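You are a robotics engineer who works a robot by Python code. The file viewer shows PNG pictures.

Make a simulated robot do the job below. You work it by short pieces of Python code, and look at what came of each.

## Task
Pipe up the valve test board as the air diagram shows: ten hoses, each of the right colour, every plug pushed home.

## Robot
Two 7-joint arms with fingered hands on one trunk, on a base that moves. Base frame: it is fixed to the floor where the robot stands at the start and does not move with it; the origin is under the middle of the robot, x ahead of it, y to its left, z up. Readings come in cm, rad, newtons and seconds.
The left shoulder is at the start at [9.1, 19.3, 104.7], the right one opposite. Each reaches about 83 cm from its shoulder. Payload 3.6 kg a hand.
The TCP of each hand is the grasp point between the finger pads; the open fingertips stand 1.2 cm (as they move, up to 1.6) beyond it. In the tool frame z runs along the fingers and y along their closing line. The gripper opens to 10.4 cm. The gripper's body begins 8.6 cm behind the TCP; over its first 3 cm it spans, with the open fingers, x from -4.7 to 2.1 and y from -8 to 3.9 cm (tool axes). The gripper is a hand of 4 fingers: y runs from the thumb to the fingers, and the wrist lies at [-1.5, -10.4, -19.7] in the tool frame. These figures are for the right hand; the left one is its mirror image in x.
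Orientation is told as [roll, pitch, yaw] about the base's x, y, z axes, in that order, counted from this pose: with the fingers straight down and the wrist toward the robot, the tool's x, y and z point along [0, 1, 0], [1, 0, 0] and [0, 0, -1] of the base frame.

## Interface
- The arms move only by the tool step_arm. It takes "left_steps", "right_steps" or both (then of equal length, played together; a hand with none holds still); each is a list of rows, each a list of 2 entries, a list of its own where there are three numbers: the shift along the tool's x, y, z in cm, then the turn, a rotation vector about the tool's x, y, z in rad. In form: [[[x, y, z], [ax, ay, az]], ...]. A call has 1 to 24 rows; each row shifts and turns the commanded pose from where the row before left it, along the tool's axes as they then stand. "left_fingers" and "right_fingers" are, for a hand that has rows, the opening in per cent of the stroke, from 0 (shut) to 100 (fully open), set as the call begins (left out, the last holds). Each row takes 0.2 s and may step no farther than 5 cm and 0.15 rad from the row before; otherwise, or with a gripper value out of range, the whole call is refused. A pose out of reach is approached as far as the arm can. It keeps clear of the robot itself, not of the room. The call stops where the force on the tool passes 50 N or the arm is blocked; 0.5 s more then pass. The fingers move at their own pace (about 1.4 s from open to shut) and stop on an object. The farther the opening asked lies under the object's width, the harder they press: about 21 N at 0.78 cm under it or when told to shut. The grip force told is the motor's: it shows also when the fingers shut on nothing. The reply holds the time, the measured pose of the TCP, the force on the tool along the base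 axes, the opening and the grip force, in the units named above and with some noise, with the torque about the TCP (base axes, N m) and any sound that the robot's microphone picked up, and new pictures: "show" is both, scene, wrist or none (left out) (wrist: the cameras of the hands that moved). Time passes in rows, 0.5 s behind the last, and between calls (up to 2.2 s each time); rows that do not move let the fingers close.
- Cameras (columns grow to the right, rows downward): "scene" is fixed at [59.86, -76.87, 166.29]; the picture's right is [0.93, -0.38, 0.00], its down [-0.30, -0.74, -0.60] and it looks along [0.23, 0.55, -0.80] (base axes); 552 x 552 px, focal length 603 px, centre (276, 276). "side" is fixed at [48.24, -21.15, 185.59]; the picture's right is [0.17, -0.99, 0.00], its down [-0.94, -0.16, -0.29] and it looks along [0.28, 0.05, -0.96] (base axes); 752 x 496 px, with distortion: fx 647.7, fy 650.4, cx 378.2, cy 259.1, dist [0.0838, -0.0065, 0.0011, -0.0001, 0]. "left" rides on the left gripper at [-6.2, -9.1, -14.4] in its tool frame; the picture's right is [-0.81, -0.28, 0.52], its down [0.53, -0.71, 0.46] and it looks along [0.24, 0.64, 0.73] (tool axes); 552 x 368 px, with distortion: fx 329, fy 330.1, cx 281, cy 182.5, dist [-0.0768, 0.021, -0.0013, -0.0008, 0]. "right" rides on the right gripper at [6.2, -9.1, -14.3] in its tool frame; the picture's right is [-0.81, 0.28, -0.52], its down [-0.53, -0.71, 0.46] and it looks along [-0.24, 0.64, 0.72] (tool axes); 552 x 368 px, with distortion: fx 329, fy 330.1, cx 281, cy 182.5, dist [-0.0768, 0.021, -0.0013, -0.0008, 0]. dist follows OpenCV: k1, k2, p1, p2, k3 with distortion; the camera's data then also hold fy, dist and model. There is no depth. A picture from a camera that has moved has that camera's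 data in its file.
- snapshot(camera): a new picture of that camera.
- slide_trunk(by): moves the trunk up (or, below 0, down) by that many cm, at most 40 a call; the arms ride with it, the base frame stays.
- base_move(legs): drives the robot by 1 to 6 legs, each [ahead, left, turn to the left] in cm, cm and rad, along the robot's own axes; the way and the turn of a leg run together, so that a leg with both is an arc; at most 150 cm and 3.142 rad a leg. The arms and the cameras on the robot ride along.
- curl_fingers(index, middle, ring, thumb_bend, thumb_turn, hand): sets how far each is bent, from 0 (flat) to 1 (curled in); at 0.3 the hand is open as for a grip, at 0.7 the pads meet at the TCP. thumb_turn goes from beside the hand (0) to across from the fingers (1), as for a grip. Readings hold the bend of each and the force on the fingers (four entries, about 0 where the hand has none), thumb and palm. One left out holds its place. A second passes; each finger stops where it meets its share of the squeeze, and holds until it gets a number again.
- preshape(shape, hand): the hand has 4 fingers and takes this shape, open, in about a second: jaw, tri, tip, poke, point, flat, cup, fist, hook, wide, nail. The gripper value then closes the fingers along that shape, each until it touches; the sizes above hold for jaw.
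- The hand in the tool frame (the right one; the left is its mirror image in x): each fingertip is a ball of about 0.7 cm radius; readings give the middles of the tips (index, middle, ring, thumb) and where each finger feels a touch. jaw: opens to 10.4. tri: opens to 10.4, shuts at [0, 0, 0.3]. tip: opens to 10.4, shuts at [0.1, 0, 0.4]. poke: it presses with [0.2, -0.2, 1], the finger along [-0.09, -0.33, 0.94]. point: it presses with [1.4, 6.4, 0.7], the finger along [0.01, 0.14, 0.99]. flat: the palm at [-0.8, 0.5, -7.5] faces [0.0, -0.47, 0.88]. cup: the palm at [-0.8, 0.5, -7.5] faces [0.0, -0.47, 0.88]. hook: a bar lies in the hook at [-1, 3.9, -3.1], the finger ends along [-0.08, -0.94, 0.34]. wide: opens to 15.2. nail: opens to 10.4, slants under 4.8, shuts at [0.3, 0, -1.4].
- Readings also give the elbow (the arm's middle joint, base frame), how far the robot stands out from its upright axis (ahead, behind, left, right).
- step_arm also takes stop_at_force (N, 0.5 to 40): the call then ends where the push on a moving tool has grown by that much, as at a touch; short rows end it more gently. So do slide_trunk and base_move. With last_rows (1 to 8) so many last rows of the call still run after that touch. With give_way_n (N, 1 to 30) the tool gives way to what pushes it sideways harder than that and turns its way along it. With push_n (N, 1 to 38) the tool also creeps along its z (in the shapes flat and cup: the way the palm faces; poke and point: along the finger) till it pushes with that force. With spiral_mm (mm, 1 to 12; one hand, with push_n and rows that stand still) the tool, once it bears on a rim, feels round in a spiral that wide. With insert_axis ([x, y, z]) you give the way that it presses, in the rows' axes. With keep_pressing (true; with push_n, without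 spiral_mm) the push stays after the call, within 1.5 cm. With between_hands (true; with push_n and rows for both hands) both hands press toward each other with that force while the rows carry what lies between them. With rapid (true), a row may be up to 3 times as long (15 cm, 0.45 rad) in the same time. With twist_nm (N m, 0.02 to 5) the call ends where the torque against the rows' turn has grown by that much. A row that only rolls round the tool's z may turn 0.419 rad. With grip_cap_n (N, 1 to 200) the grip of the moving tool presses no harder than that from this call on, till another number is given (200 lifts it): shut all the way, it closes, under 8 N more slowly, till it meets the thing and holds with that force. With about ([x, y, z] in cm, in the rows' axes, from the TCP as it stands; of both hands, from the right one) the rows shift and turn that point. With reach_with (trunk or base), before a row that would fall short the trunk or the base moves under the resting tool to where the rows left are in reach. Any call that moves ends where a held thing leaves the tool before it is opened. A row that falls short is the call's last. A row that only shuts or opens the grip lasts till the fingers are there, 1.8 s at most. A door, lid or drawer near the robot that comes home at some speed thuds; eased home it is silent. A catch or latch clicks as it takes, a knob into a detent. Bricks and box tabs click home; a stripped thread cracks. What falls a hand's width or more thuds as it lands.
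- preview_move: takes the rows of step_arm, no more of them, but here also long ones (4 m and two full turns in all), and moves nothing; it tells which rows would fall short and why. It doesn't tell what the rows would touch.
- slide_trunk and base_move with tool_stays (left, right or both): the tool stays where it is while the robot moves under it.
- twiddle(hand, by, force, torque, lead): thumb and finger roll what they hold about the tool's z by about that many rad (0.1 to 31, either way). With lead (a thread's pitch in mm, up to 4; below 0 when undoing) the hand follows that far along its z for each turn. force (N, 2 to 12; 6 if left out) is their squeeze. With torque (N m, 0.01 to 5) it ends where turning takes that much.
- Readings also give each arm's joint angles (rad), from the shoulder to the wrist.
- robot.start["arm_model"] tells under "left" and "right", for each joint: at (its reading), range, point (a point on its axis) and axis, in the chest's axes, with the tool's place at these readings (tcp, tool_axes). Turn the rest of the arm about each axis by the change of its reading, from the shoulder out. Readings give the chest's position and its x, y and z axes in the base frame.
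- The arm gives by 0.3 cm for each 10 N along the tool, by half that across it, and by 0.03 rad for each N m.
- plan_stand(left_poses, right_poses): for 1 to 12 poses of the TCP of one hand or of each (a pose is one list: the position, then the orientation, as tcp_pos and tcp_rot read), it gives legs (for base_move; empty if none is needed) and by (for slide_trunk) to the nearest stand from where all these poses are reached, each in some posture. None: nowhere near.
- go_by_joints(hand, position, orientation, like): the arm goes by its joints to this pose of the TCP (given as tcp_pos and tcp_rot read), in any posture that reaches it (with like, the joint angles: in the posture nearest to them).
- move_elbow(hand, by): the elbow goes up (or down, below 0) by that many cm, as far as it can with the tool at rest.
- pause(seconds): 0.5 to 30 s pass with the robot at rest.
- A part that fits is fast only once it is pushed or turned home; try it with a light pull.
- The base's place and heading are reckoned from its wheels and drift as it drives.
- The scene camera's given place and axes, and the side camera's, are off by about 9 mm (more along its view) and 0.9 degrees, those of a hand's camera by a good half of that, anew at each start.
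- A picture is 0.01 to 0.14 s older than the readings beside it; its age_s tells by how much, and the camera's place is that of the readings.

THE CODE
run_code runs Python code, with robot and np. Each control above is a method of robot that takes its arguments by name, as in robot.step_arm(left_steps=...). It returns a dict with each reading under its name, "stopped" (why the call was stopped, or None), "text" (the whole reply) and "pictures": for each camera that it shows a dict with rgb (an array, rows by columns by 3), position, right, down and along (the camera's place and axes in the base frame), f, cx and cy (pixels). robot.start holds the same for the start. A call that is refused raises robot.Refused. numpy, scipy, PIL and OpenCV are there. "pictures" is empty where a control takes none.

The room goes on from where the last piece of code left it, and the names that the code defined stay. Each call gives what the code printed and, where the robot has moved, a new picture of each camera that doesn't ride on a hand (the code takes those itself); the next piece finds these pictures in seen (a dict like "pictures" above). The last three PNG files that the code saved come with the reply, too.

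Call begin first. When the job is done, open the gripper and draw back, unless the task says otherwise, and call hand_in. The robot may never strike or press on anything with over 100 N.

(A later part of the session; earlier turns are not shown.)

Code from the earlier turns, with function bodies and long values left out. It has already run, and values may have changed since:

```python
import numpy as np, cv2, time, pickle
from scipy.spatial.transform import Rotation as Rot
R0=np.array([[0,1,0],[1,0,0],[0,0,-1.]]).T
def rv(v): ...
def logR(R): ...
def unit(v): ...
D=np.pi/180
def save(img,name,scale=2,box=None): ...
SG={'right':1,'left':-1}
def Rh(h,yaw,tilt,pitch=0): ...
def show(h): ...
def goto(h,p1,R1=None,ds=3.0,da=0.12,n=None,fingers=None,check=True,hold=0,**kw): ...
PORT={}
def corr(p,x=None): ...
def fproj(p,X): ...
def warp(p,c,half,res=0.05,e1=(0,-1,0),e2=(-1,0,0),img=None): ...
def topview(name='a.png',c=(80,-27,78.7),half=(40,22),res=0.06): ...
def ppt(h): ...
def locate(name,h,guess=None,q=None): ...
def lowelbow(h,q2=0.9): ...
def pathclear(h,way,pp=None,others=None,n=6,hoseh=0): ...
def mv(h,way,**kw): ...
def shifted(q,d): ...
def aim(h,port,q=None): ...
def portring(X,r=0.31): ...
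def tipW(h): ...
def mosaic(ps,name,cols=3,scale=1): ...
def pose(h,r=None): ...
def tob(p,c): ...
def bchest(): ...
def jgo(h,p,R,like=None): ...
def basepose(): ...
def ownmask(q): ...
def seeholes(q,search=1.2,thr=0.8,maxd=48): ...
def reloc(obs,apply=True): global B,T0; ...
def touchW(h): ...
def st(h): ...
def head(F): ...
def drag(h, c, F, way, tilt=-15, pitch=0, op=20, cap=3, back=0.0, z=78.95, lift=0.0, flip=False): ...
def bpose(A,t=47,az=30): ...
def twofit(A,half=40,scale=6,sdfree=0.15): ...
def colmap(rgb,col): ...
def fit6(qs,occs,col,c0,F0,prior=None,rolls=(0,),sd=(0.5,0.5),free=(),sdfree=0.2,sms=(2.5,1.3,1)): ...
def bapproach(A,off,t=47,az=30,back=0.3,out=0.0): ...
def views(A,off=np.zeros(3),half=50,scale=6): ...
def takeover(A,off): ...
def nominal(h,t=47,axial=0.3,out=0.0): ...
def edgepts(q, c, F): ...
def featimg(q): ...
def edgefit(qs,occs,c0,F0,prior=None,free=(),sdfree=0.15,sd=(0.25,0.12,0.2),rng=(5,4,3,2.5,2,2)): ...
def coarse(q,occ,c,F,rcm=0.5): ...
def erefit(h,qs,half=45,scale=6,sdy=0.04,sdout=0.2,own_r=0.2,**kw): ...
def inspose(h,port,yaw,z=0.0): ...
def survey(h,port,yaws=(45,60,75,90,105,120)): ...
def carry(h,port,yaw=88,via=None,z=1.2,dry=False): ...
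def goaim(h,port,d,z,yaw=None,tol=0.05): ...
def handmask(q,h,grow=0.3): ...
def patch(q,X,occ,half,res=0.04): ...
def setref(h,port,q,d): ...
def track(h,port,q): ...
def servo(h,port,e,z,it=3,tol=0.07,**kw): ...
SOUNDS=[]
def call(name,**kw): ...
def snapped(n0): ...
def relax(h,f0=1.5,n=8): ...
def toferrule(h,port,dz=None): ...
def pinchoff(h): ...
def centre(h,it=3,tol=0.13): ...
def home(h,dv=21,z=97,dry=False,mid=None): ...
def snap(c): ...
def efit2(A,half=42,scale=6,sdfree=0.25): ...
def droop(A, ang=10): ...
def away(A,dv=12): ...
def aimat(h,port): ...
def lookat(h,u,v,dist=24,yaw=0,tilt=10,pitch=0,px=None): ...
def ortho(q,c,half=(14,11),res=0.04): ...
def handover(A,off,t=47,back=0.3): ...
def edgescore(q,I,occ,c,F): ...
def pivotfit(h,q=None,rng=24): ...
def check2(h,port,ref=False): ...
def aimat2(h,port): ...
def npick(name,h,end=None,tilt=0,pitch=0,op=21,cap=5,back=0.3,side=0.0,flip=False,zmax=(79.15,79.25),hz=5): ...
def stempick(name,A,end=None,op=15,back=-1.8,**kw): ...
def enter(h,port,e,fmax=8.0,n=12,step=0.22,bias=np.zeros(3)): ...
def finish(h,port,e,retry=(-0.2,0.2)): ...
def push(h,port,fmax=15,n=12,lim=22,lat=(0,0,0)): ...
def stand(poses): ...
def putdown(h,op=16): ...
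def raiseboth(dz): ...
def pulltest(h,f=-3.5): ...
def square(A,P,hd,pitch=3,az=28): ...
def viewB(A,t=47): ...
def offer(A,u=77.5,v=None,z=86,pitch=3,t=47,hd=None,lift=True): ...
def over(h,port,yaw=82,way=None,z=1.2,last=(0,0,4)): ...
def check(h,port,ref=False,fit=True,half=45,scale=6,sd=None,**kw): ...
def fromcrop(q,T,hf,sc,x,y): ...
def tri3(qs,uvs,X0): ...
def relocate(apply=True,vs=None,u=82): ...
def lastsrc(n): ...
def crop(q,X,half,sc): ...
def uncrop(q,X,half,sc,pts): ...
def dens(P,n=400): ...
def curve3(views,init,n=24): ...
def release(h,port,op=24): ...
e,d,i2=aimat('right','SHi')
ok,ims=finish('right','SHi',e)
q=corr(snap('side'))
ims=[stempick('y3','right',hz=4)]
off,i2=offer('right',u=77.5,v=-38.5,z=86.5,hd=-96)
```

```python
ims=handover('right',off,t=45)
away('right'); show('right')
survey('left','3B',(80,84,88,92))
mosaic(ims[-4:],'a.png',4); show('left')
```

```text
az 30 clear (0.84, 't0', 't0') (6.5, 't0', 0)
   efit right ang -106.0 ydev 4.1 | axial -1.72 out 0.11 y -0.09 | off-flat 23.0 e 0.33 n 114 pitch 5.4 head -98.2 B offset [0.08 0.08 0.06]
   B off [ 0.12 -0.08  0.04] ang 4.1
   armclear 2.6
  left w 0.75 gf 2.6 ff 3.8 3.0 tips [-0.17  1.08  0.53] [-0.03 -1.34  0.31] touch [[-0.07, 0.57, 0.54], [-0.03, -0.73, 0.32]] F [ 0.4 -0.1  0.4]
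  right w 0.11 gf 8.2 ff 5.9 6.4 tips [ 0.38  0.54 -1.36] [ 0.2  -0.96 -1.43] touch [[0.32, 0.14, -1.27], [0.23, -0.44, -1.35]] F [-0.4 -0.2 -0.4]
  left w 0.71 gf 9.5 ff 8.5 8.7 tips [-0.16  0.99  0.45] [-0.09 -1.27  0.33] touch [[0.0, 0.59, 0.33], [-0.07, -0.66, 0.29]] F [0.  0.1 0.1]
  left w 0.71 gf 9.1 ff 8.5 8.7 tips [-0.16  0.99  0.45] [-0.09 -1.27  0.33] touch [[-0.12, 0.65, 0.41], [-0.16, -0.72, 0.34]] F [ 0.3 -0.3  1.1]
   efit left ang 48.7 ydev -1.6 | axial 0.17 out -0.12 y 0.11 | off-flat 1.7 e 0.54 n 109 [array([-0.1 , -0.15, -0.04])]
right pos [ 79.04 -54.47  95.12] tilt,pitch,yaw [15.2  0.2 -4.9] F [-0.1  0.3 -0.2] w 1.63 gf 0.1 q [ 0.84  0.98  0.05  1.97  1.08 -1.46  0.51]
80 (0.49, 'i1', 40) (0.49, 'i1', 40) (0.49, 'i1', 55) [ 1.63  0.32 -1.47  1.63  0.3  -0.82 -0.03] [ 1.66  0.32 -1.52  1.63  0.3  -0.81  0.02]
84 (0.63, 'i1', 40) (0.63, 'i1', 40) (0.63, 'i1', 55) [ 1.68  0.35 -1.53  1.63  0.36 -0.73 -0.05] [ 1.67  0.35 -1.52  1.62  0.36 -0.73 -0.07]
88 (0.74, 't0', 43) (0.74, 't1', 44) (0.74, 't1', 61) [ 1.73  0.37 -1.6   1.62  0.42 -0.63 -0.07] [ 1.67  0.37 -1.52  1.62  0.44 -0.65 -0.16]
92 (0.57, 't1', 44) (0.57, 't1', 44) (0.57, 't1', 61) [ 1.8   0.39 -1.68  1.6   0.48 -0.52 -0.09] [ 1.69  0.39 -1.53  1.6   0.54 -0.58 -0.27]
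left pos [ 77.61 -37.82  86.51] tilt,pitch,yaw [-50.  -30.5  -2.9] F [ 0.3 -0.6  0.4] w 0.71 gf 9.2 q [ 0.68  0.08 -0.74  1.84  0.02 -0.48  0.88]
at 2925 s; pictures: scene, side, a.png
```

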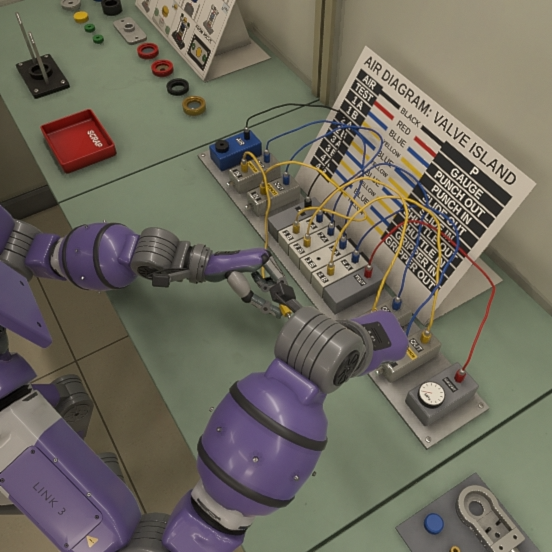

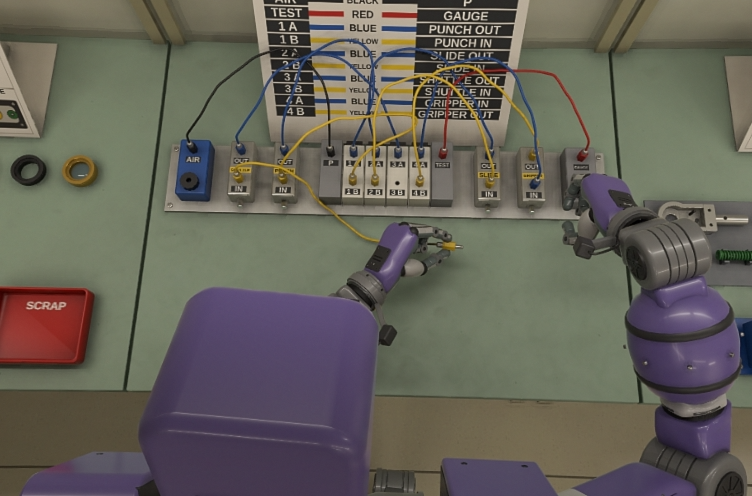

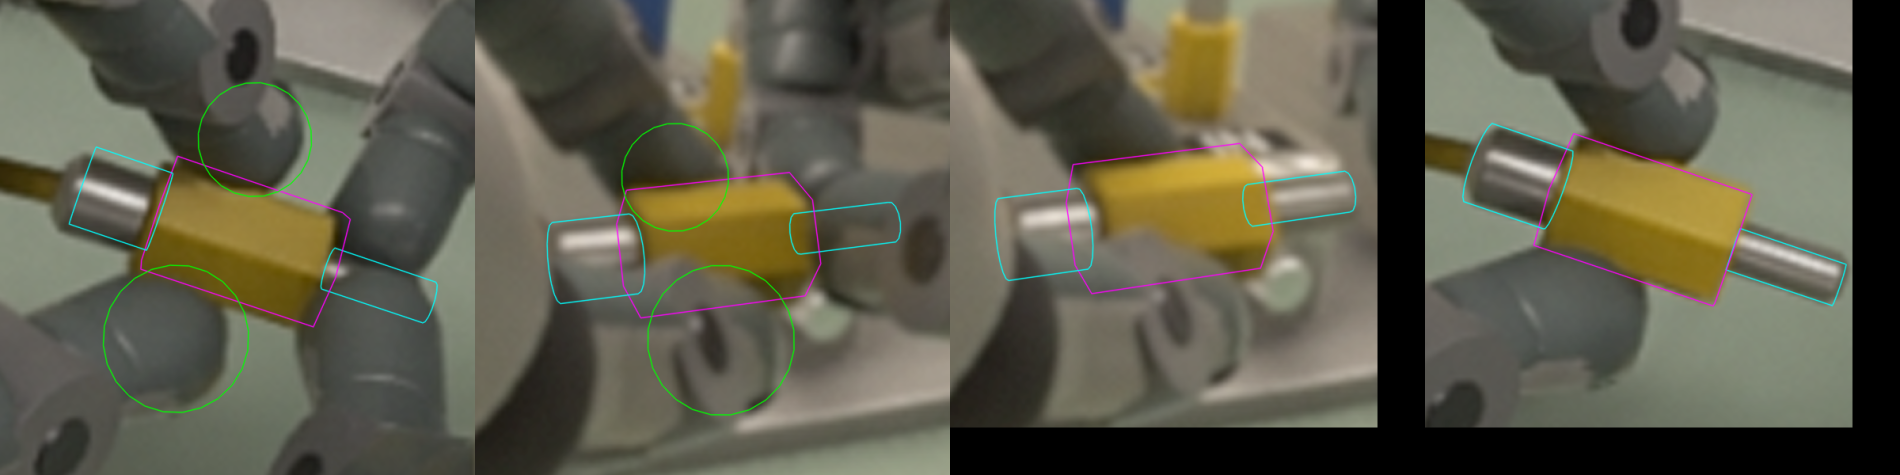

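```python
ims=over('left','3B',86,[((79,-35.5,96),0.2),((82.5,-33.5,102),0.6),((85.5,-30.3,99),1),((86,-30.1,90),1)],last=(-1.6,0,1.0))
e,d,i2=aimat('left','3B'); print(e,d)
mosaic(ims+i2,'a.png',3); save(snap('left')['rgb'],'b.png',2)
```

```text
path [0.83, ('r2', 56), 16.42]
  left w 0.81 gf 9.4 ff 9.0 9.0 tips [-0.08  0.95  0.49] [-0.09 -1.27  0.33] touch [[-0.11, 0.5, 0.39], [-0.1, -0.85, 0.36]] F [ 0.2 -0.1 -0.2]
left pos [ 89.58 -30.05  86.29] tilt,pitch,yaw [ 48.5  -1.8 -85.7] F [ 0.2 -0.1 -0.2] w 0.81 gf 9.4 q [ 1.56  0.35 -1.35  1.64  0.44 -0.76 -0.28]
   pivot [(0.44, np.float64(-2.0), 0.1, -0.15), (0.436, np.float64(0.0), 0, -0.15), (0.432, np.float64(-2.0), 0, -0.15)]
   efit left ang 47.1 ydev -1.3 | axial 0.14 out -0.02 y 0.00 | off-flat 3.1 e 0.33 n 47 []
   pivoted -1.6, kept -0.5
   efit left ang 47.9 ydev -1.2 | axial 0.16 out -0.02 y 0.02 | off-flat 3.2 e 0.37 n 46 []
   cam shift [ 0.02  0.06 -0.03] ['3B'] tip-port [0.03 0.23 0.92] axis [ 0.006 -0.007 -1.   ]
   efit left ang 48.0 ydev -1.5 | axial 0.17 out -0.00 y 0.02 | off-flat 3.9 e 0.49 n 48 []
   cam shift [ 0.01  0.07 -0.06] 0.96 tip-port [0.09 0.07 0.42] axis [ 0.007 -0.001 -1.   ]
   efit left ang 48.1 ydev -1.7 | axial 0.21 out 0.01 y 0.03 | off-flat 4.1 e 0.26 n 51 []
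   cam shift [ 0.02  0.11 -0.08] 0.96 tip-port [ 0.05 -0.05  0.23] axis [ 0.005  0.003 -1.   ]
[ 0.051 -0.053  0.228] [ 0.02   0.112 -0.077]
at 2936 s; pictures: scene, side, a.png, b.png
```

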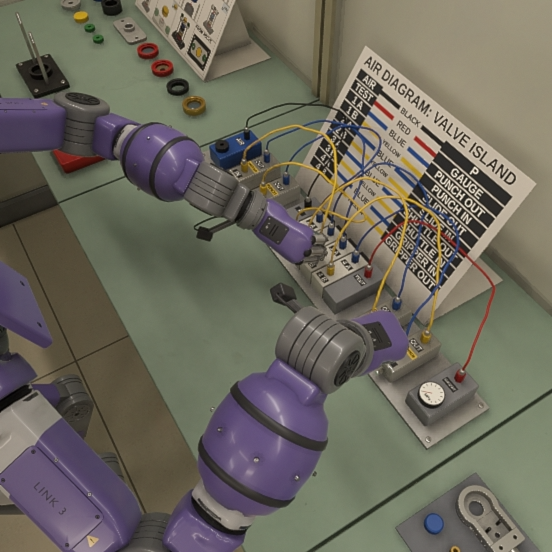

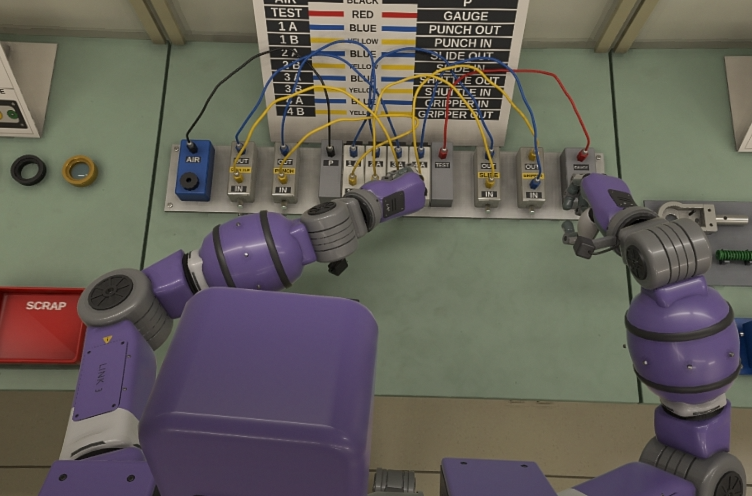

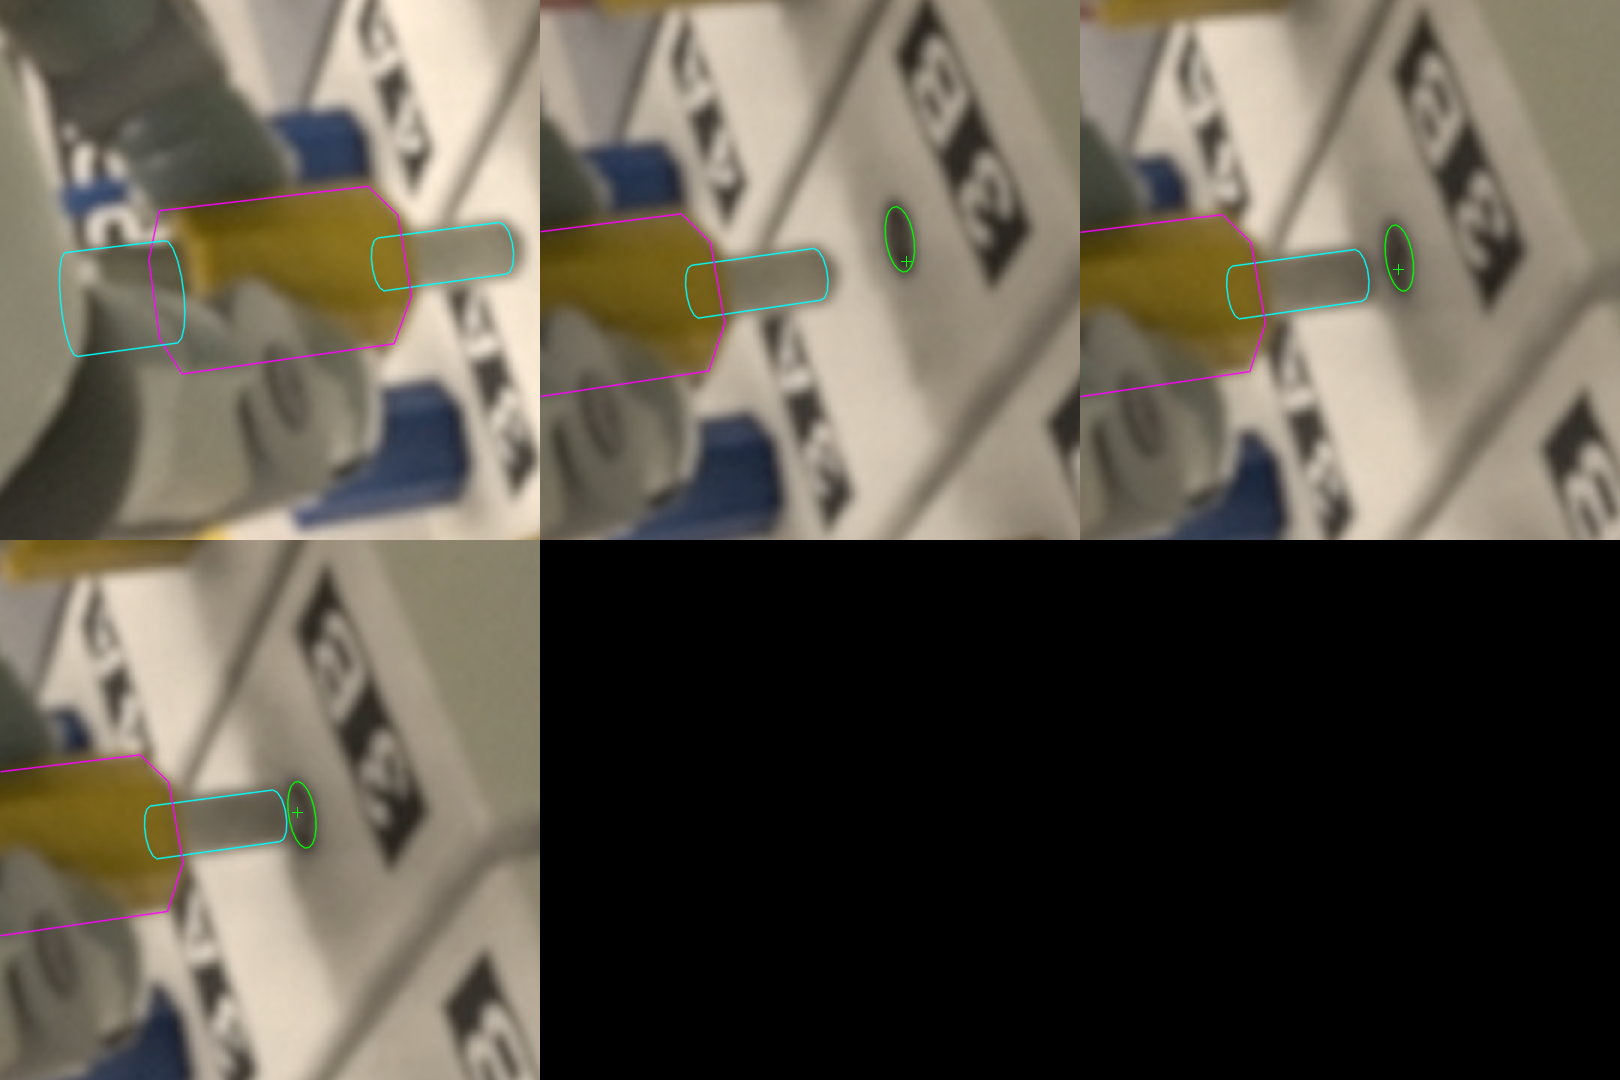

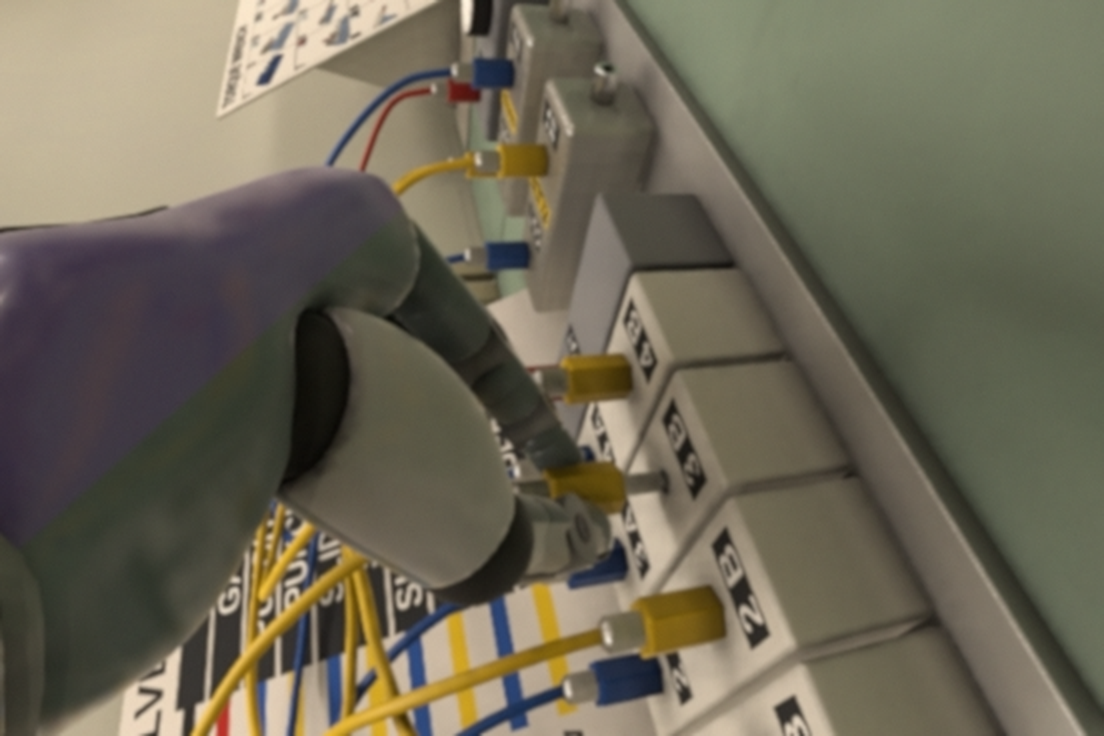

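```python
ok,ims=finish('left','3B',e); print(ok,SOUNDS[-2:])
if ok:
    ims.append(release('left','3B',op=17)); home('left',dv=30,z=96,mid=(74,-15,97))
    topview('b.png',c=(92,-28,82.6),half=(40,16),res=0.05)
mosaic(ims,'a.png',5)
```

```text
tip [-0.09  0.03  0.03] F [ 0.2 -0.4 -0.3] w 0.81 0.96
   tip [-0.12  0.06 -0.13] F [-0.1 -0.2  1.5] w 0.81 0.96
   tip [-0.07 -0.05 -0.32] F [-0.   0.3  3.1] w 0.81 0.96
   tip [-0.06  0.02 -0.53] F [-0.1  0.3  2.7] w 0.86 0.96
   tip [-0.01  0.02 -0.69] F [-0.2 -0.1  5.2] w 0.87 0.94
   tip [ 0.04 -0.03 -0.8 ] F [-0.3  0.7  7. ] w 0.73 0.96
   tip [-0.07  0.06 -0.85] F [-0.4 -0.   8.7] w 0.72 0.94
   pp [ 89.51 -30.19  85.56] F [ 0.3 -0.   0.1] w 0.55 ff 4.3 3.6 touch [ 89.64 -30.59  85.45] [ 89.46 -29.77  85.59]
   pinch off [ 0.04  0.   -0.  ] span 0.86
   pp [ 89.62 -30.3   85.58] F [-0.5  0.2  3.3] w 0.47 ff 9.4 8.9 touch [ 89.61 -30.76  85.56] [ 89.64 -29.83  85.61]
   pp [ 89.65 -30.26  85.52] F [ 0.  -0.5  7. ] w 0.44 ff 9.9 9.5 touch [ 89.65 -30.8   85.47] [ 89.6  -29.85  85.57]
   pp [ 89.42 -30.23  85.41] F [-0.3 -0.7  9.7] w 0.44 ff 10.9 9.7 touch [ 89.59 -30.67  85.25] [ 89.47 -29.87  85.42]
   pp [ 89.63 -30.43  85.42] F [-0.5 -0.5 11.4] w 0.43 ff 10.2 10.2 touch [ 89.75 -30.88  85.32] [ 89.57 -29.93  85.38]
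  [ heard: snap ]
   pp [ 89.53 -30.31  84.93] F [-0.3  0.7 10. ] w 0.43 ff 9.6 11.1 touch [ 89.66 -30.83  84.84] [ 89.55 -29.83  84.93]
   pp [ 89.53 -30.31  84.91] F [-0.3  1.7 13.6] w 0.43 ff 10.3 12.4 touch [ 89.67 -30.82  84.71] [ 89.53 -29.82  84.87]
True [(2866.8, 'heard: snap'), (2960.8, 'heard: snap')]
left pos [ 82.78 -30.48  92.47] tilt,pitch,yaw [ 48.9  -2.1 -85.3] F [-0.1  0.2 -0.1] w 1.68 gf 0.0 q [ 1.58  0.39 -1.31  1.98  0.4  -1.05 -0.16]
left pos [80.2   9.76 96.45] tilt,pitch,yaw [-14.9  -0.1  -0. ] F [-0.1 -0.8 -0.1] w 1.67 gf 0.1 q [ 0.94  0.97 -0.02  1.98  1.11 -1.48  0.5 ]
at 2977 s; pictures: scene, side, b.png, a.png
```

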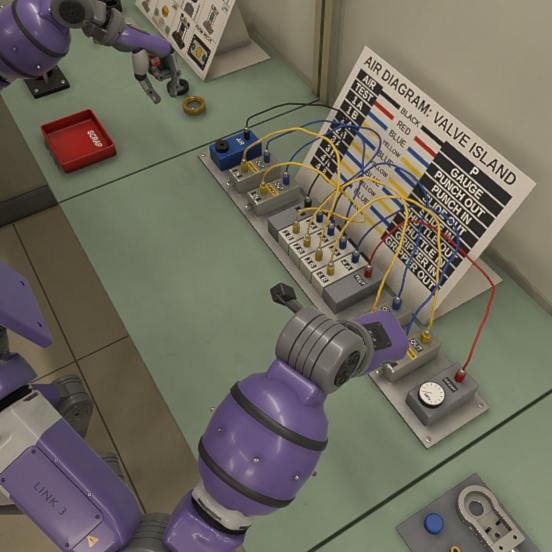

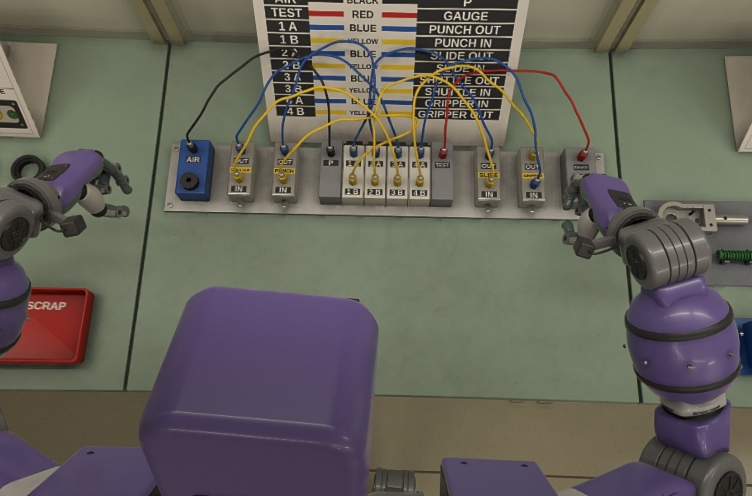

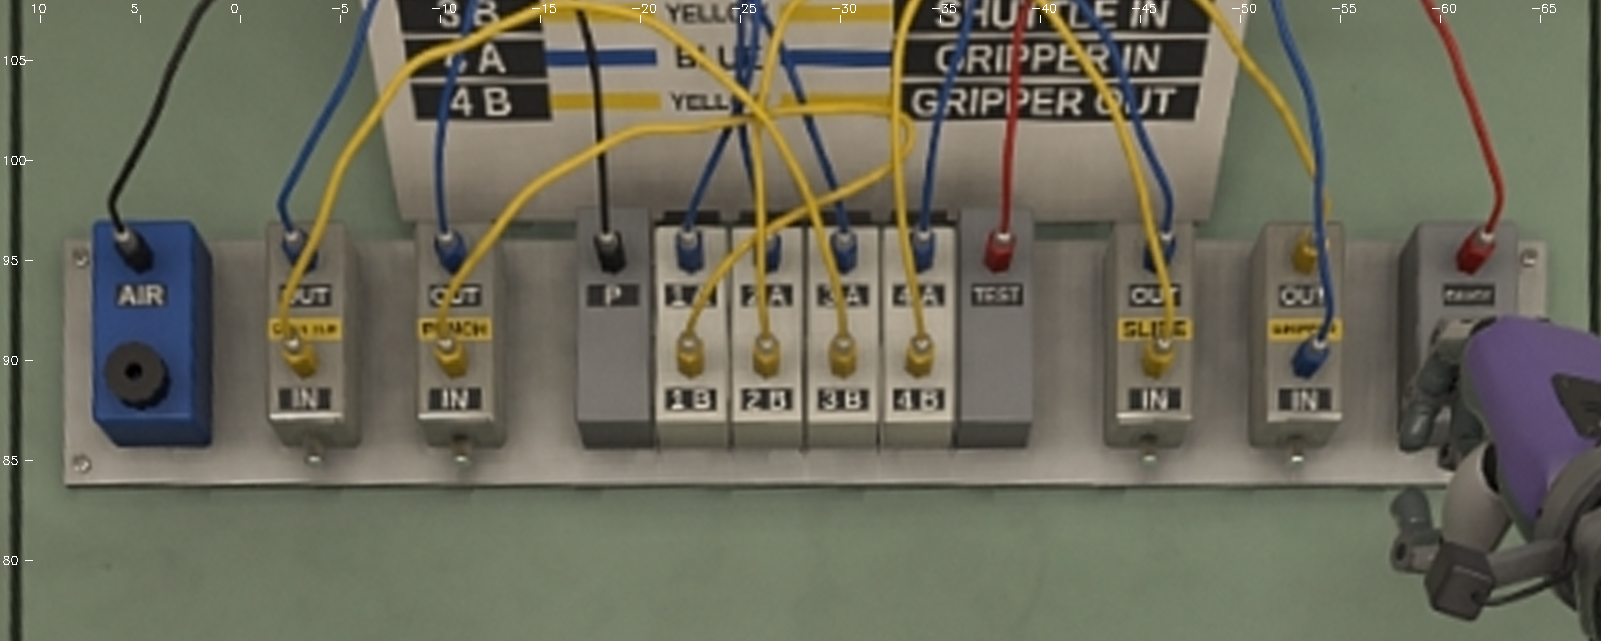

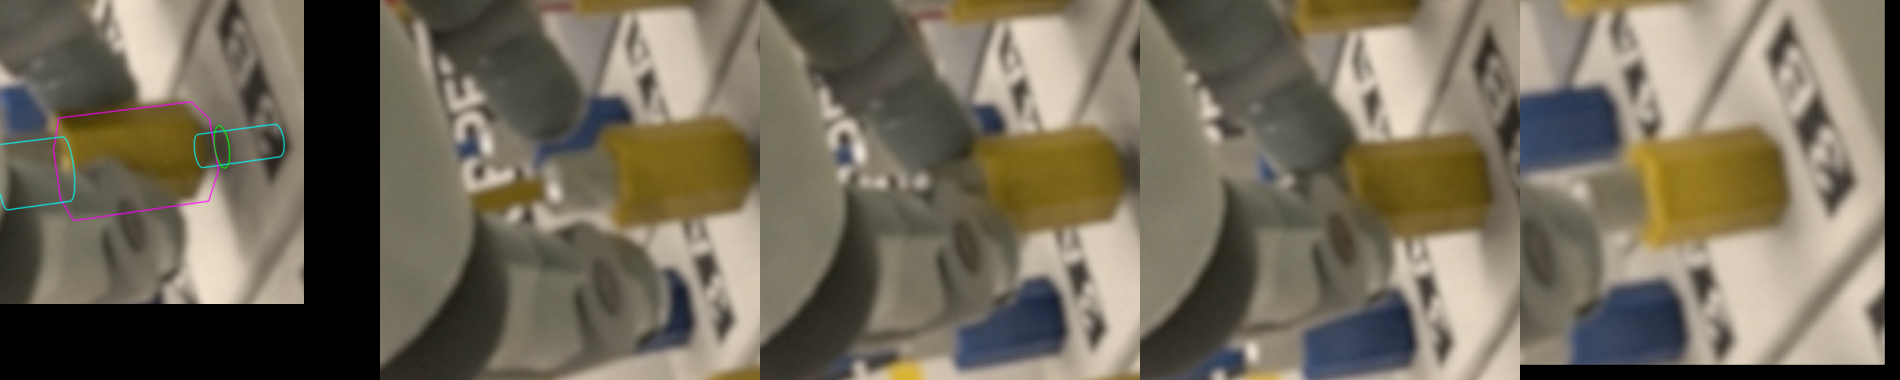

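```python
VIEWS=[]
def lowR(h,tilt=58,yaw=75): return Rot.from_euler('xyz',[-tilt*SG[h]*(1 if SG['right']>0 else -1),0,yaw*(1 if h=='right' else -1)],degrees=True).as_matrix()@R0
print(SG)
def lowR(h,tilt=58,yaw=75):
    s=1 if h=='right' else -1
    return Rot.from_euler('xyz',[-tilt*s,0,yaw*s],degrees=True).as_matrix()@R0
h='left'; R=lowR(h); R0_=pose(h)[1]; pp=ppt(h)
W=[(np.array([76,-3,97.]),R0_@rv(logR(R0_.T@R)*0.5)),(np.array([81,-10,88.]),R)]
print(pathclear(h,W,pp,hoseh=12)); mv(h,W,ds=2.5,da=0.12,hold=2); show(h); VIEWS.append(corr(snap(h)))
for v in(-18,-26,-34,-42):
    W=[(np.array([81,v,88.]),R)]; print(pathclear(h,W,pp,hoseh=12)); mv(h,W,ds=2,hold=2); VIEWS.append(corr(snap(h)))
show(h); print(VIEWS[0]['position'])
mosaic([q['rgb'] for q in VIEWS],'a.png',3)
```

```text
{'right': 1, 'left': -1}
[7.18, ('i0', 1), 37.44]
left pos [ 80.51 -10.13  88.11] tilt,pitch,yaw [ 58.1   0.1 -75.4] F [ 0.1 -0.4 -0.4] w 1.67 gf 0.1 q [ 0.94  0.84 -0.83  2.28  0.15 -0.9  -0.4 ]
[7.18, ('i0', 1), 29.49]
[7.06, ('i0', 1), 21.57]
[7.16, ('i0', 1), 13.75]
[7.18, ('i0', 1), 6.06]
left pos [ 80.69 -42.22  88.22] tilt,pitch,yaw [ 57.7   0.  -75. ] F [ 0.1 -1.3  0.1] w 1.67 gf 0.1 q [ 1.29 -0.12 -1.29  1.61 -0.21 -1.24 -0.18]
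[63.669 -5.198 90.353]
at 2986 s; pictures: scene, side, a.png
```

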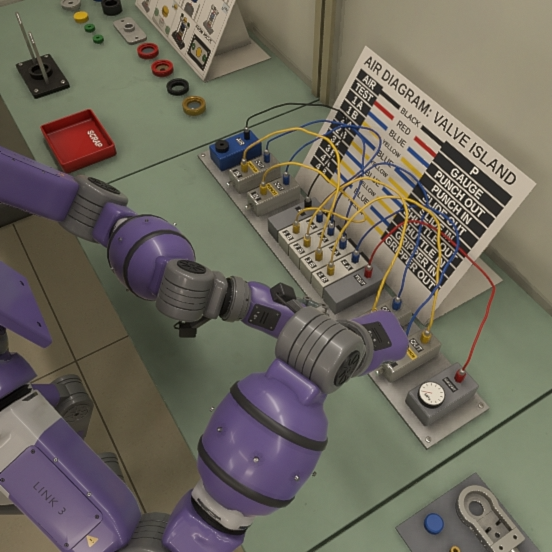

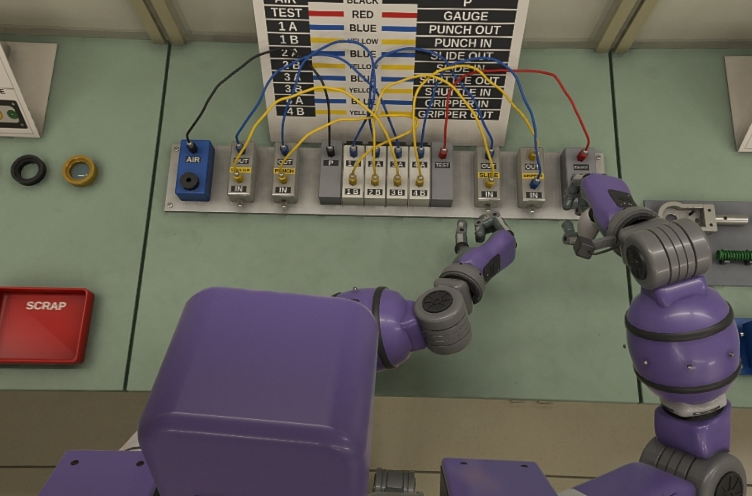

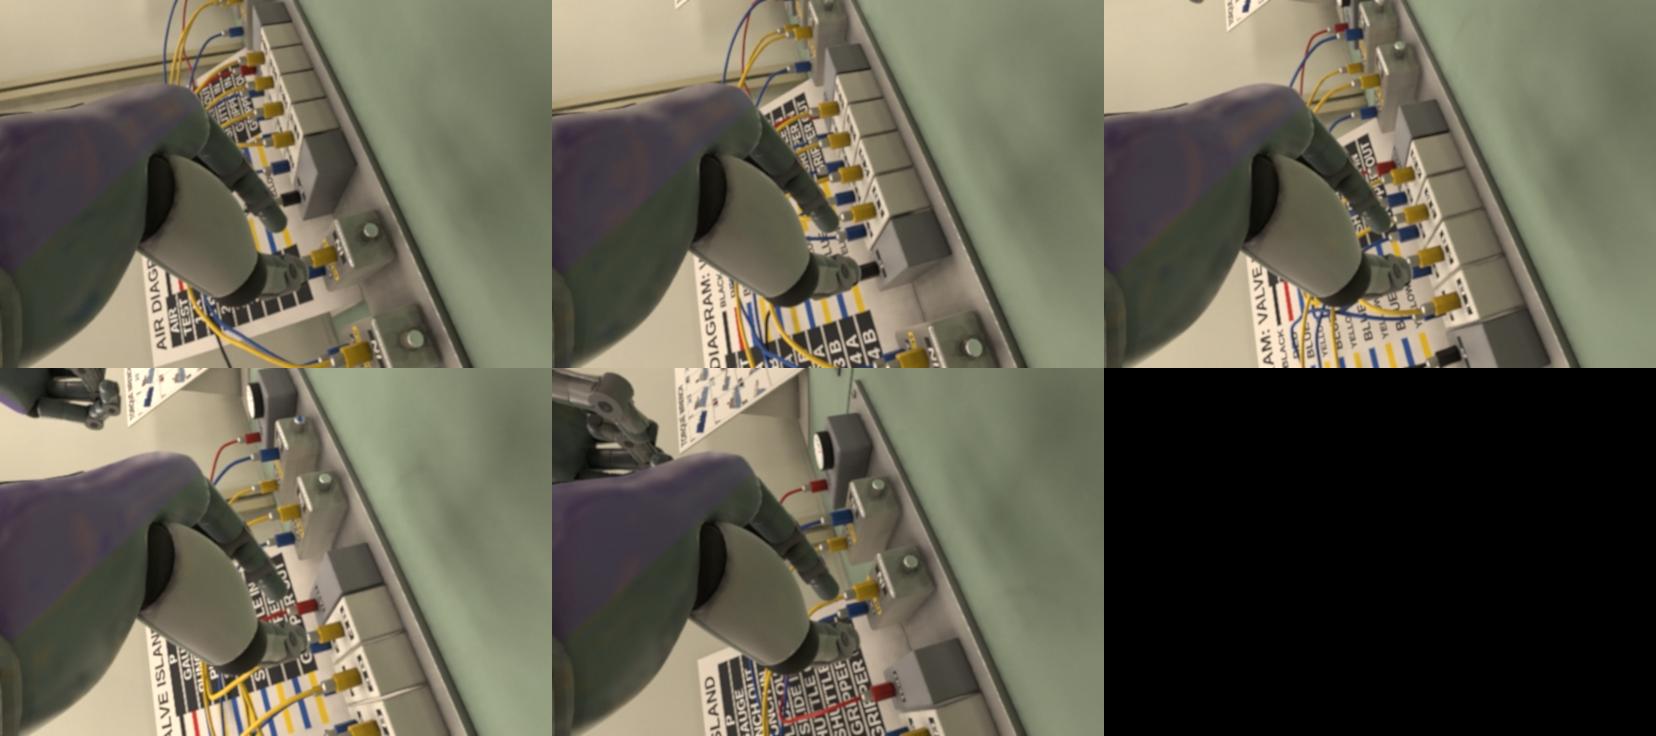

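```python
mv('left',[(np.array([78,-25,91.]),R)],ds=3); home('left',dv=34,z=97,mid=(74,-5,97))
h='right'; R=lowR(h); R0_=pose(h)[1]; pp=ppt(h)
W=[(np.array([76,-40,97.]),R0_@rv(logR(R0_.T@R)*0.5)),(np.array([81,-33,88.]),R)]
print(pathclear(h,W,pp,hoseh=12)); mv(h,W,ds=2.5,da=0.12,hold=2); show(h); VIEWS.append(corr(snap(h)))
for v in(-26,-19,-12,-5,0):
    W=[(np.array([81,v,88.]),R)]; pc=pathclear(h,W,pp,hoseh=12); print(pc)
    if pc[2]<4: break
    mv(h,W,ds=2,hold=2); VIEWS.append(corr(snap(h)))
show(h)
def plugcrop(q,port,res=0.025):
    X=PORT[port]; los=unit((X-q['position'])*[1,1,0]); e1=np.cross(los,[0,0,1.])
    w,_,_=warp(q,X+[0,0,1.4],(1.9,2.6),res,e1=e1,e2=(0,0,-1)); w=w.copy(); H,W_=w.shape[:2]
    for z in(0,2.0,3.1):
        y=int(round(H/2+(1.4-z)/res)); cv2.line(w,(0,y),(14,y),(0,255,0),1); cv2.line(w,(W_-14,y),(W_,y),(0,255,0),1)
    cv2.putText(w,port,(3,14),0,0.5,(255,0,255),2); return w
def visible(q,port):
    X=PORT[port]; P=np.array([X+[0,0,z] for z in(-0.3,0.5,1.5,2.0)]); uv=fproj(q,P)
    if (uv<6).any() or (uv[:,0]>545).any() or (uv[:,1]>362).any(): return None
    m=handmask(q,q['cam']); iu=uv.round().astype(int)
    if m[iu[:,1],iu[:,0]].any(): return None
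    dv=X-q['position']; dist=np.linalg.norm(dv); los=unit(dv*[1,1,0]); s=1/dist
    for p2,X2 in PORT.items():
        r=(X2-X)*[1,1,0]
        if p2!=port and r@los<-1 and abs(np.cross(los,r)[2])<1.25: s*=0.3
    return s
ims=[]
for port in PORT:
    L=[(visible(q,port),i) for i,q in enumerate(VIEWS)]; L=sorted([x for x in L if x[0]],reverse=True)
    print(port,[(i,round(1/s)) for s,i in L[:2]],end='; ')
    ims+= [plugcrop(VIEWS[i],port) for s,i in L[:1]]
mosaic(ims,'a.png',10)
```

```text
Traceback (most recent call last):
  File "code235", line 1, in <module>
    mv('left',[(np.array([78,-25,91.]),R)],ds=3); home('left',dv=34,z=97,mid=(74,-5,97))
                                                  ~~~~^^^^^^^^^^^^^^^^^^^^^^^^^^^^^^^^^^
RuntimeError: left hand would fall short: row 6, 7, 8, 9 (row 6: joint 4 at its end (1 is at the shoulder); short by 0.8 cm and 0.035 rad; another posture of the arm reaches the last pose; with reach_with the robot looks for a place from which the rows are in reach)
left fingertips at the last pose, as now bent (base frame): [[78.9, 24.7, 96.7], [76.6, 26.5, 101.4], [76.0, 28.4, 101.8], [75.6, 24.3, 96.7]]
at 2988 s; pictures: scene, side
```

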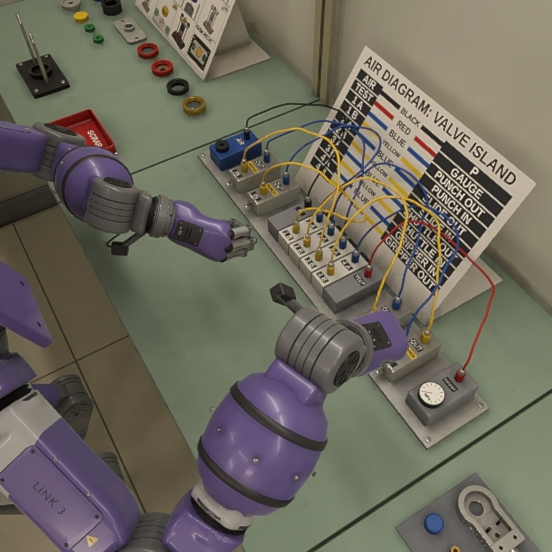

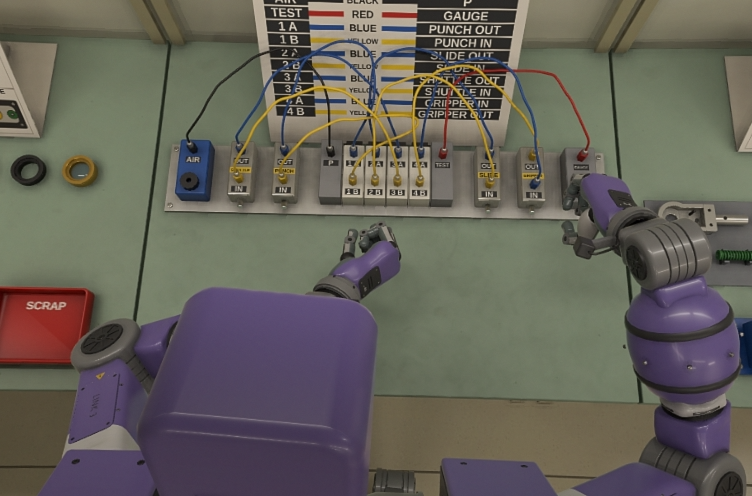

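```python
home('left',dv=34,z=97,mid=(80,-6,97))
h='right'; R=lowR(h); R0_=pose(h)[1]; pp=ppt(h)
W=[(np.array([79,-40,96.]),R0_@rv(logR(R0_.T@R)*0.5)),(np.array([81,-31,88.]),R)]
print(pathclear(h,W,pp,hoseh=12)); mv(h,W,ds=2.5,da=0.12,hold=2); show(h); VIEWS.append(corr(snap(h)))
for v in(-25,-19,-12,-5,0):
    W=[(np.array([81,v,88.]),R)]; pc=pathclear(h,W,pp,hoseh=12); print(pc)
    if pc[2]<4: break
    mv(h,W,ds=2,hold=2); VIEWS.append(corr(snap(h)))
show(h)
def plugcrop(q,port,res=0.022):
    X=PORT[port]; los=unit((X-q['position'])*[1,1,0]); e1=np.cross(los,[0,0,1.])
    w,_,_=warp(q,X+[0,0,1.4],(1.9,2.6),res,e1=e1,e2=(0,0,-1)); w=w.copy(); H,W_=w.shape[:2]
    for z in(0,2.0,3.1):
        y=int(round(H/2+(1.4-z)/res)); cv2.line(w,(0,y),(14,y),(0,255,0),1); cv2.line(w,(W_-14,y),(W_,y),(0,255,0),1)
    cv2.putText(w,port,(3,14),0,0.5,(255,0,255),2); return w
def visible(q,port):
    X=PORT[port]; P=np.array([X+[0,0,z] for z in(-0.3,0.5,1.5,2.0)]); uv=fproj(q,P)
    if (uv<6).any() or (uv[:,0]>545).any() or (uv[:,1]>362).any(): return None
    m=handmask(q,q['cam']); iu=uv.round().astype(int)
    if m[iu[:,1],iu[:,0]].any(): return None
    dv=X-q['position']; dist=np.linalg.norm(dv); los=unit(dv*[1,1,0]); s=1/dist
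    for p2,X2 in PORT.items():
        r=(X2-X)*[1,1,0]
        if p2!=port and r@los<-1 and abs(np.cross(los,r)[2])<1.25: s*=0.3
    return s
ims=[]
for port in PORT:
    L=[(visible(q,port),i) for i,q in enumerate(VIEWS)]; L=sorted([x for x in L if x[0]],reverse=True)
    print(port,[(i,round(1/s)) for s,i in L[:2]],end='; ')
    ims+= [plugcrop(VIEWS[i],port) for s,i in L[:1]]
mosaic(ims,'a.png',10)
```

```text
left pos [79.72 13.82 96.99] tilt,pitch,yaw [-15.4  -0.2   0. ] F [-0.4  0.9  0.5] w 1.67 gf 0.0 q [ 0.88  0.96  0.13  1.9   1.16 -1.52  0.37]
[6.28, ('i2', 50), 38.43]
right pos [ 82.28 -31.65  87.57] tilt,pitch,yaw [-57.9   0.1  74.8] F [ 0.1  0.3 -0.3] w 1.63 gf 0.2 q [ 0.98  0.79 -0.84  2.21  0.18 -0.88 -0.44]
[7.22, ('i1', 1), 32.49]
[7.18, ('i1', 1), 26.55]
[7.22, ('i1', 1), 19.65]
[7.2, ('i1', 1), 12.86]
[6.65, ('i1', 2), 8.09]
right pos [82.21 -0.45 87.7 ] tilt,pitch,yaw [-58.   -0.1  75.1] F [ 0.1 -0.1  0.1] w 1.63 gf 0.0 q [ 1.29 -0.12 -1.27  1.57 -0.19 -1.17 -0.2 ]
AIR [(10, 33), (9, 35)]; SHo [(8, 35), (7, 38)]; SHi [(10, 27), (0, 27)]; PUo [(7, 34), (6, 37)]; PUi [(9, 27), (8, 27)]; P [(8, 32), (7, 32)]; 1A [(6, 33), (1, 33)]; 1B [(7, 27), (2, 27)]; 2A [(5, 33), (1, 34)]; 2B [(7, 27), (6, 27)]; 3A [(2, 33), (6, 105)]; 3B [(6, 27), (3, 27)]; 4A [(2, 35), (5, 106)]; 4B [(5, 27), (3, 28)]; TEST [(5, 32), (4, 32)]; SLo [(4, 33), (3, 36)]; SLi [(4, 28), (3, 32)]; GRo [(4, 36), (3, 40)]; GRi [(4, 31), (3, 36)]; GA [(4, 40), (3, 46)];
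at 3003 s; pictures: scene, side, a.png
```

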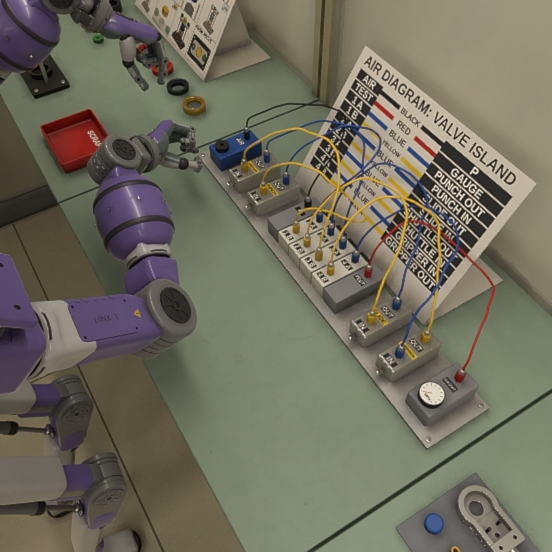

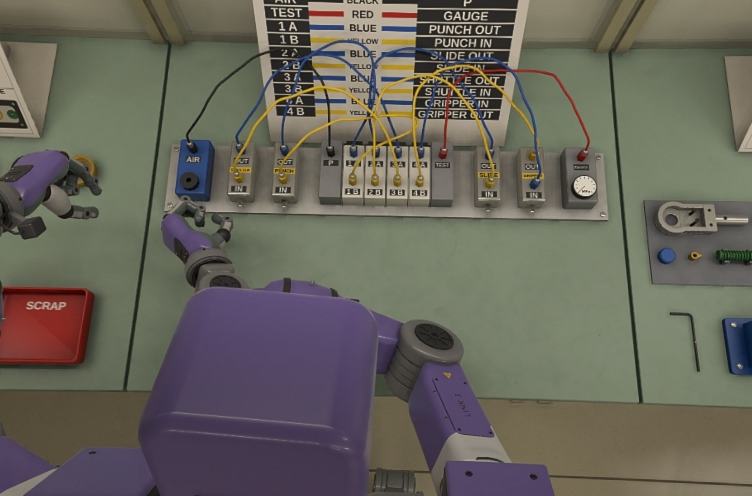

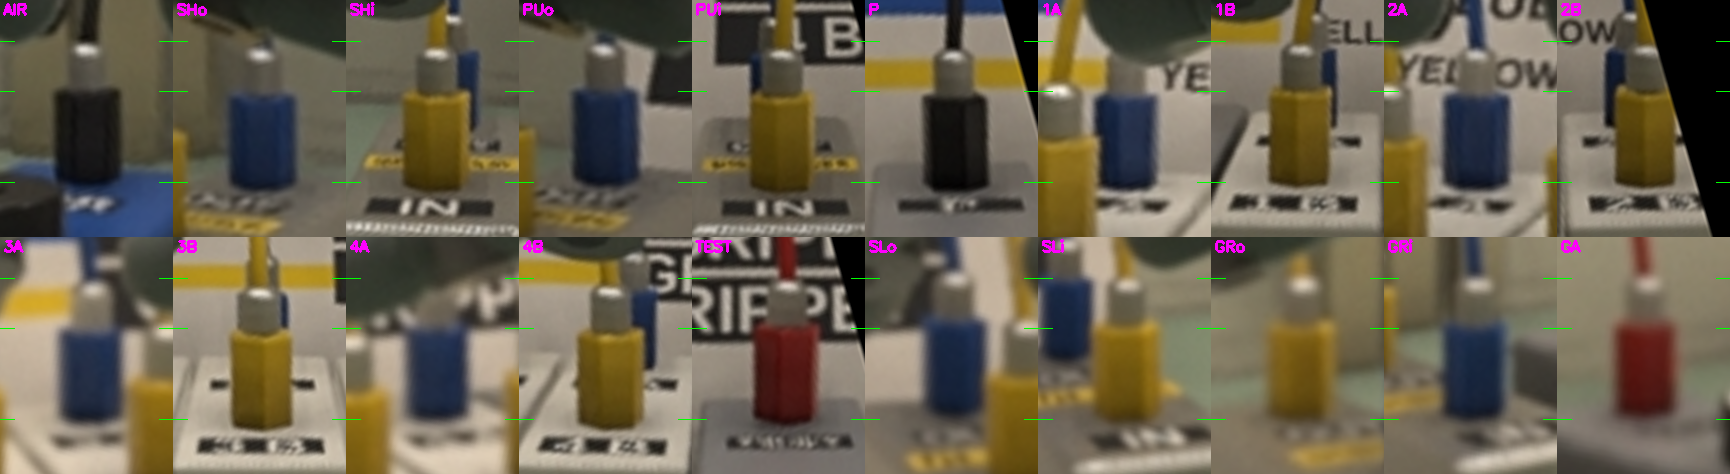

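```python
mv('right',[(np.array([80,-20,90.]),R)],ds=3); home('right',dv=24,z=97,mid=(80,-36,97))
goto('left',[79,-3,97],Rh('left',0,15,0))
(bu,bv),hd=basepose(); dvec=np.array([28.3-bu,-46-bv]); a=hd*D; leg=[dvec[0]*np.cos(a)+dvec[1]*np.sin(a),-dvec[0]*np.sin(a)+dvec[1]*np.cos(a),0]; print(leg)
r=call('base_move',legs=[leg]); print(r['stopped'],basepose())
goto('left',[79,-14,97],Rh('left',0,15,0))
h='right'; R=lowR(h); R0_=pose(h)[1]; pp=ppt(h); V2=[]
W=[(np.array([80,-66,96.]),R0_@rv(logR(R0_.T@R)*0.5)),(np.array([81,-60,88.]),R)]
print(pathclear(h,W,pp,hoseh=12)); mv(h,W,ds=2.5,da=0.12,hold=2); show(h); V2.append(corr(snap(h)))
for v in(-54,-48,-42,-36):
    W=[(np.array([81,v,88.]),R)]; pc=pathclear(h,W,pp,hoseh=12); print(pc)
    if pc[2]<4: break
    mv(h,W,ds=2,hold=2); V2.append(corr(snap(h)))
ims=[]
for port in ['2A','3A','4A','4B','TEST','SLo','SLi','GRo','GRi','GA']:
    L=[(visible(q,port),i) for i,q in enumerate(V2)]; L=sorted([x for x in L if x[0]],reverse=True)
    print(port,[(i,round(1/s)) for s,i in L[:2]],end='; ')
    ims+= [plugcrop(V2[i],port,0.016) for s,i in L[:1]]
mosaic(ims,'a.png',5); mosaic([q['rgb'] for q in V2],'b.png',3)
```

```text
right pos [ 79.95 -44.36  95.58] tilt,pitch,yaw [15.4  0.1 -0.3] F [-1.1  0.7 -0.7] w 1.63 gf 0.0 q [ 1.07  0.89 -0.26  2.08  0.99 -1.5   0.71]
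[np.float64(-0.18056542492948446), np.float64(-25.532340200759506), 0]
None (array([ 27.99, -46.46]), np.float64(-0.93))
[5.73, ('cam', 5), 39.61]
right pos [ 82.24 -60.49  87.45] tilt,pitch,yaw [-57.7  -0.3  75. ] F [0.  0.1 0. ] w 1.63 gf 0.0 q [ 0.98  0.91 -0.83  2.19  0.25 -0.76 -0.43]
[6.24, ('cam', 5), 33.66]
[7.12, ('i1', 1), 27.71]
[7.22, ('i1', 1), 21.78]
[7.15, ('i1', 1), 15.9]
2A [(4, 117), (3, 126)]; 3A [(4, 34), (0, 47)]; 4A [(3, 34), (2, 37)]; 4B [(4, 28), (3, 30)]; TEST [(4, 32), (3, 33)]; SLo [(1, 34), (0, 37)]; SLi [(3, 27), (2, 28)]; GRo [(0, 34), (2, 106)]; GRi [(2, 27), (1, 27)]; GA [(1, 32), (0, 32)];
at 3023 s; pictures: scene, side, a.png, b.png
```

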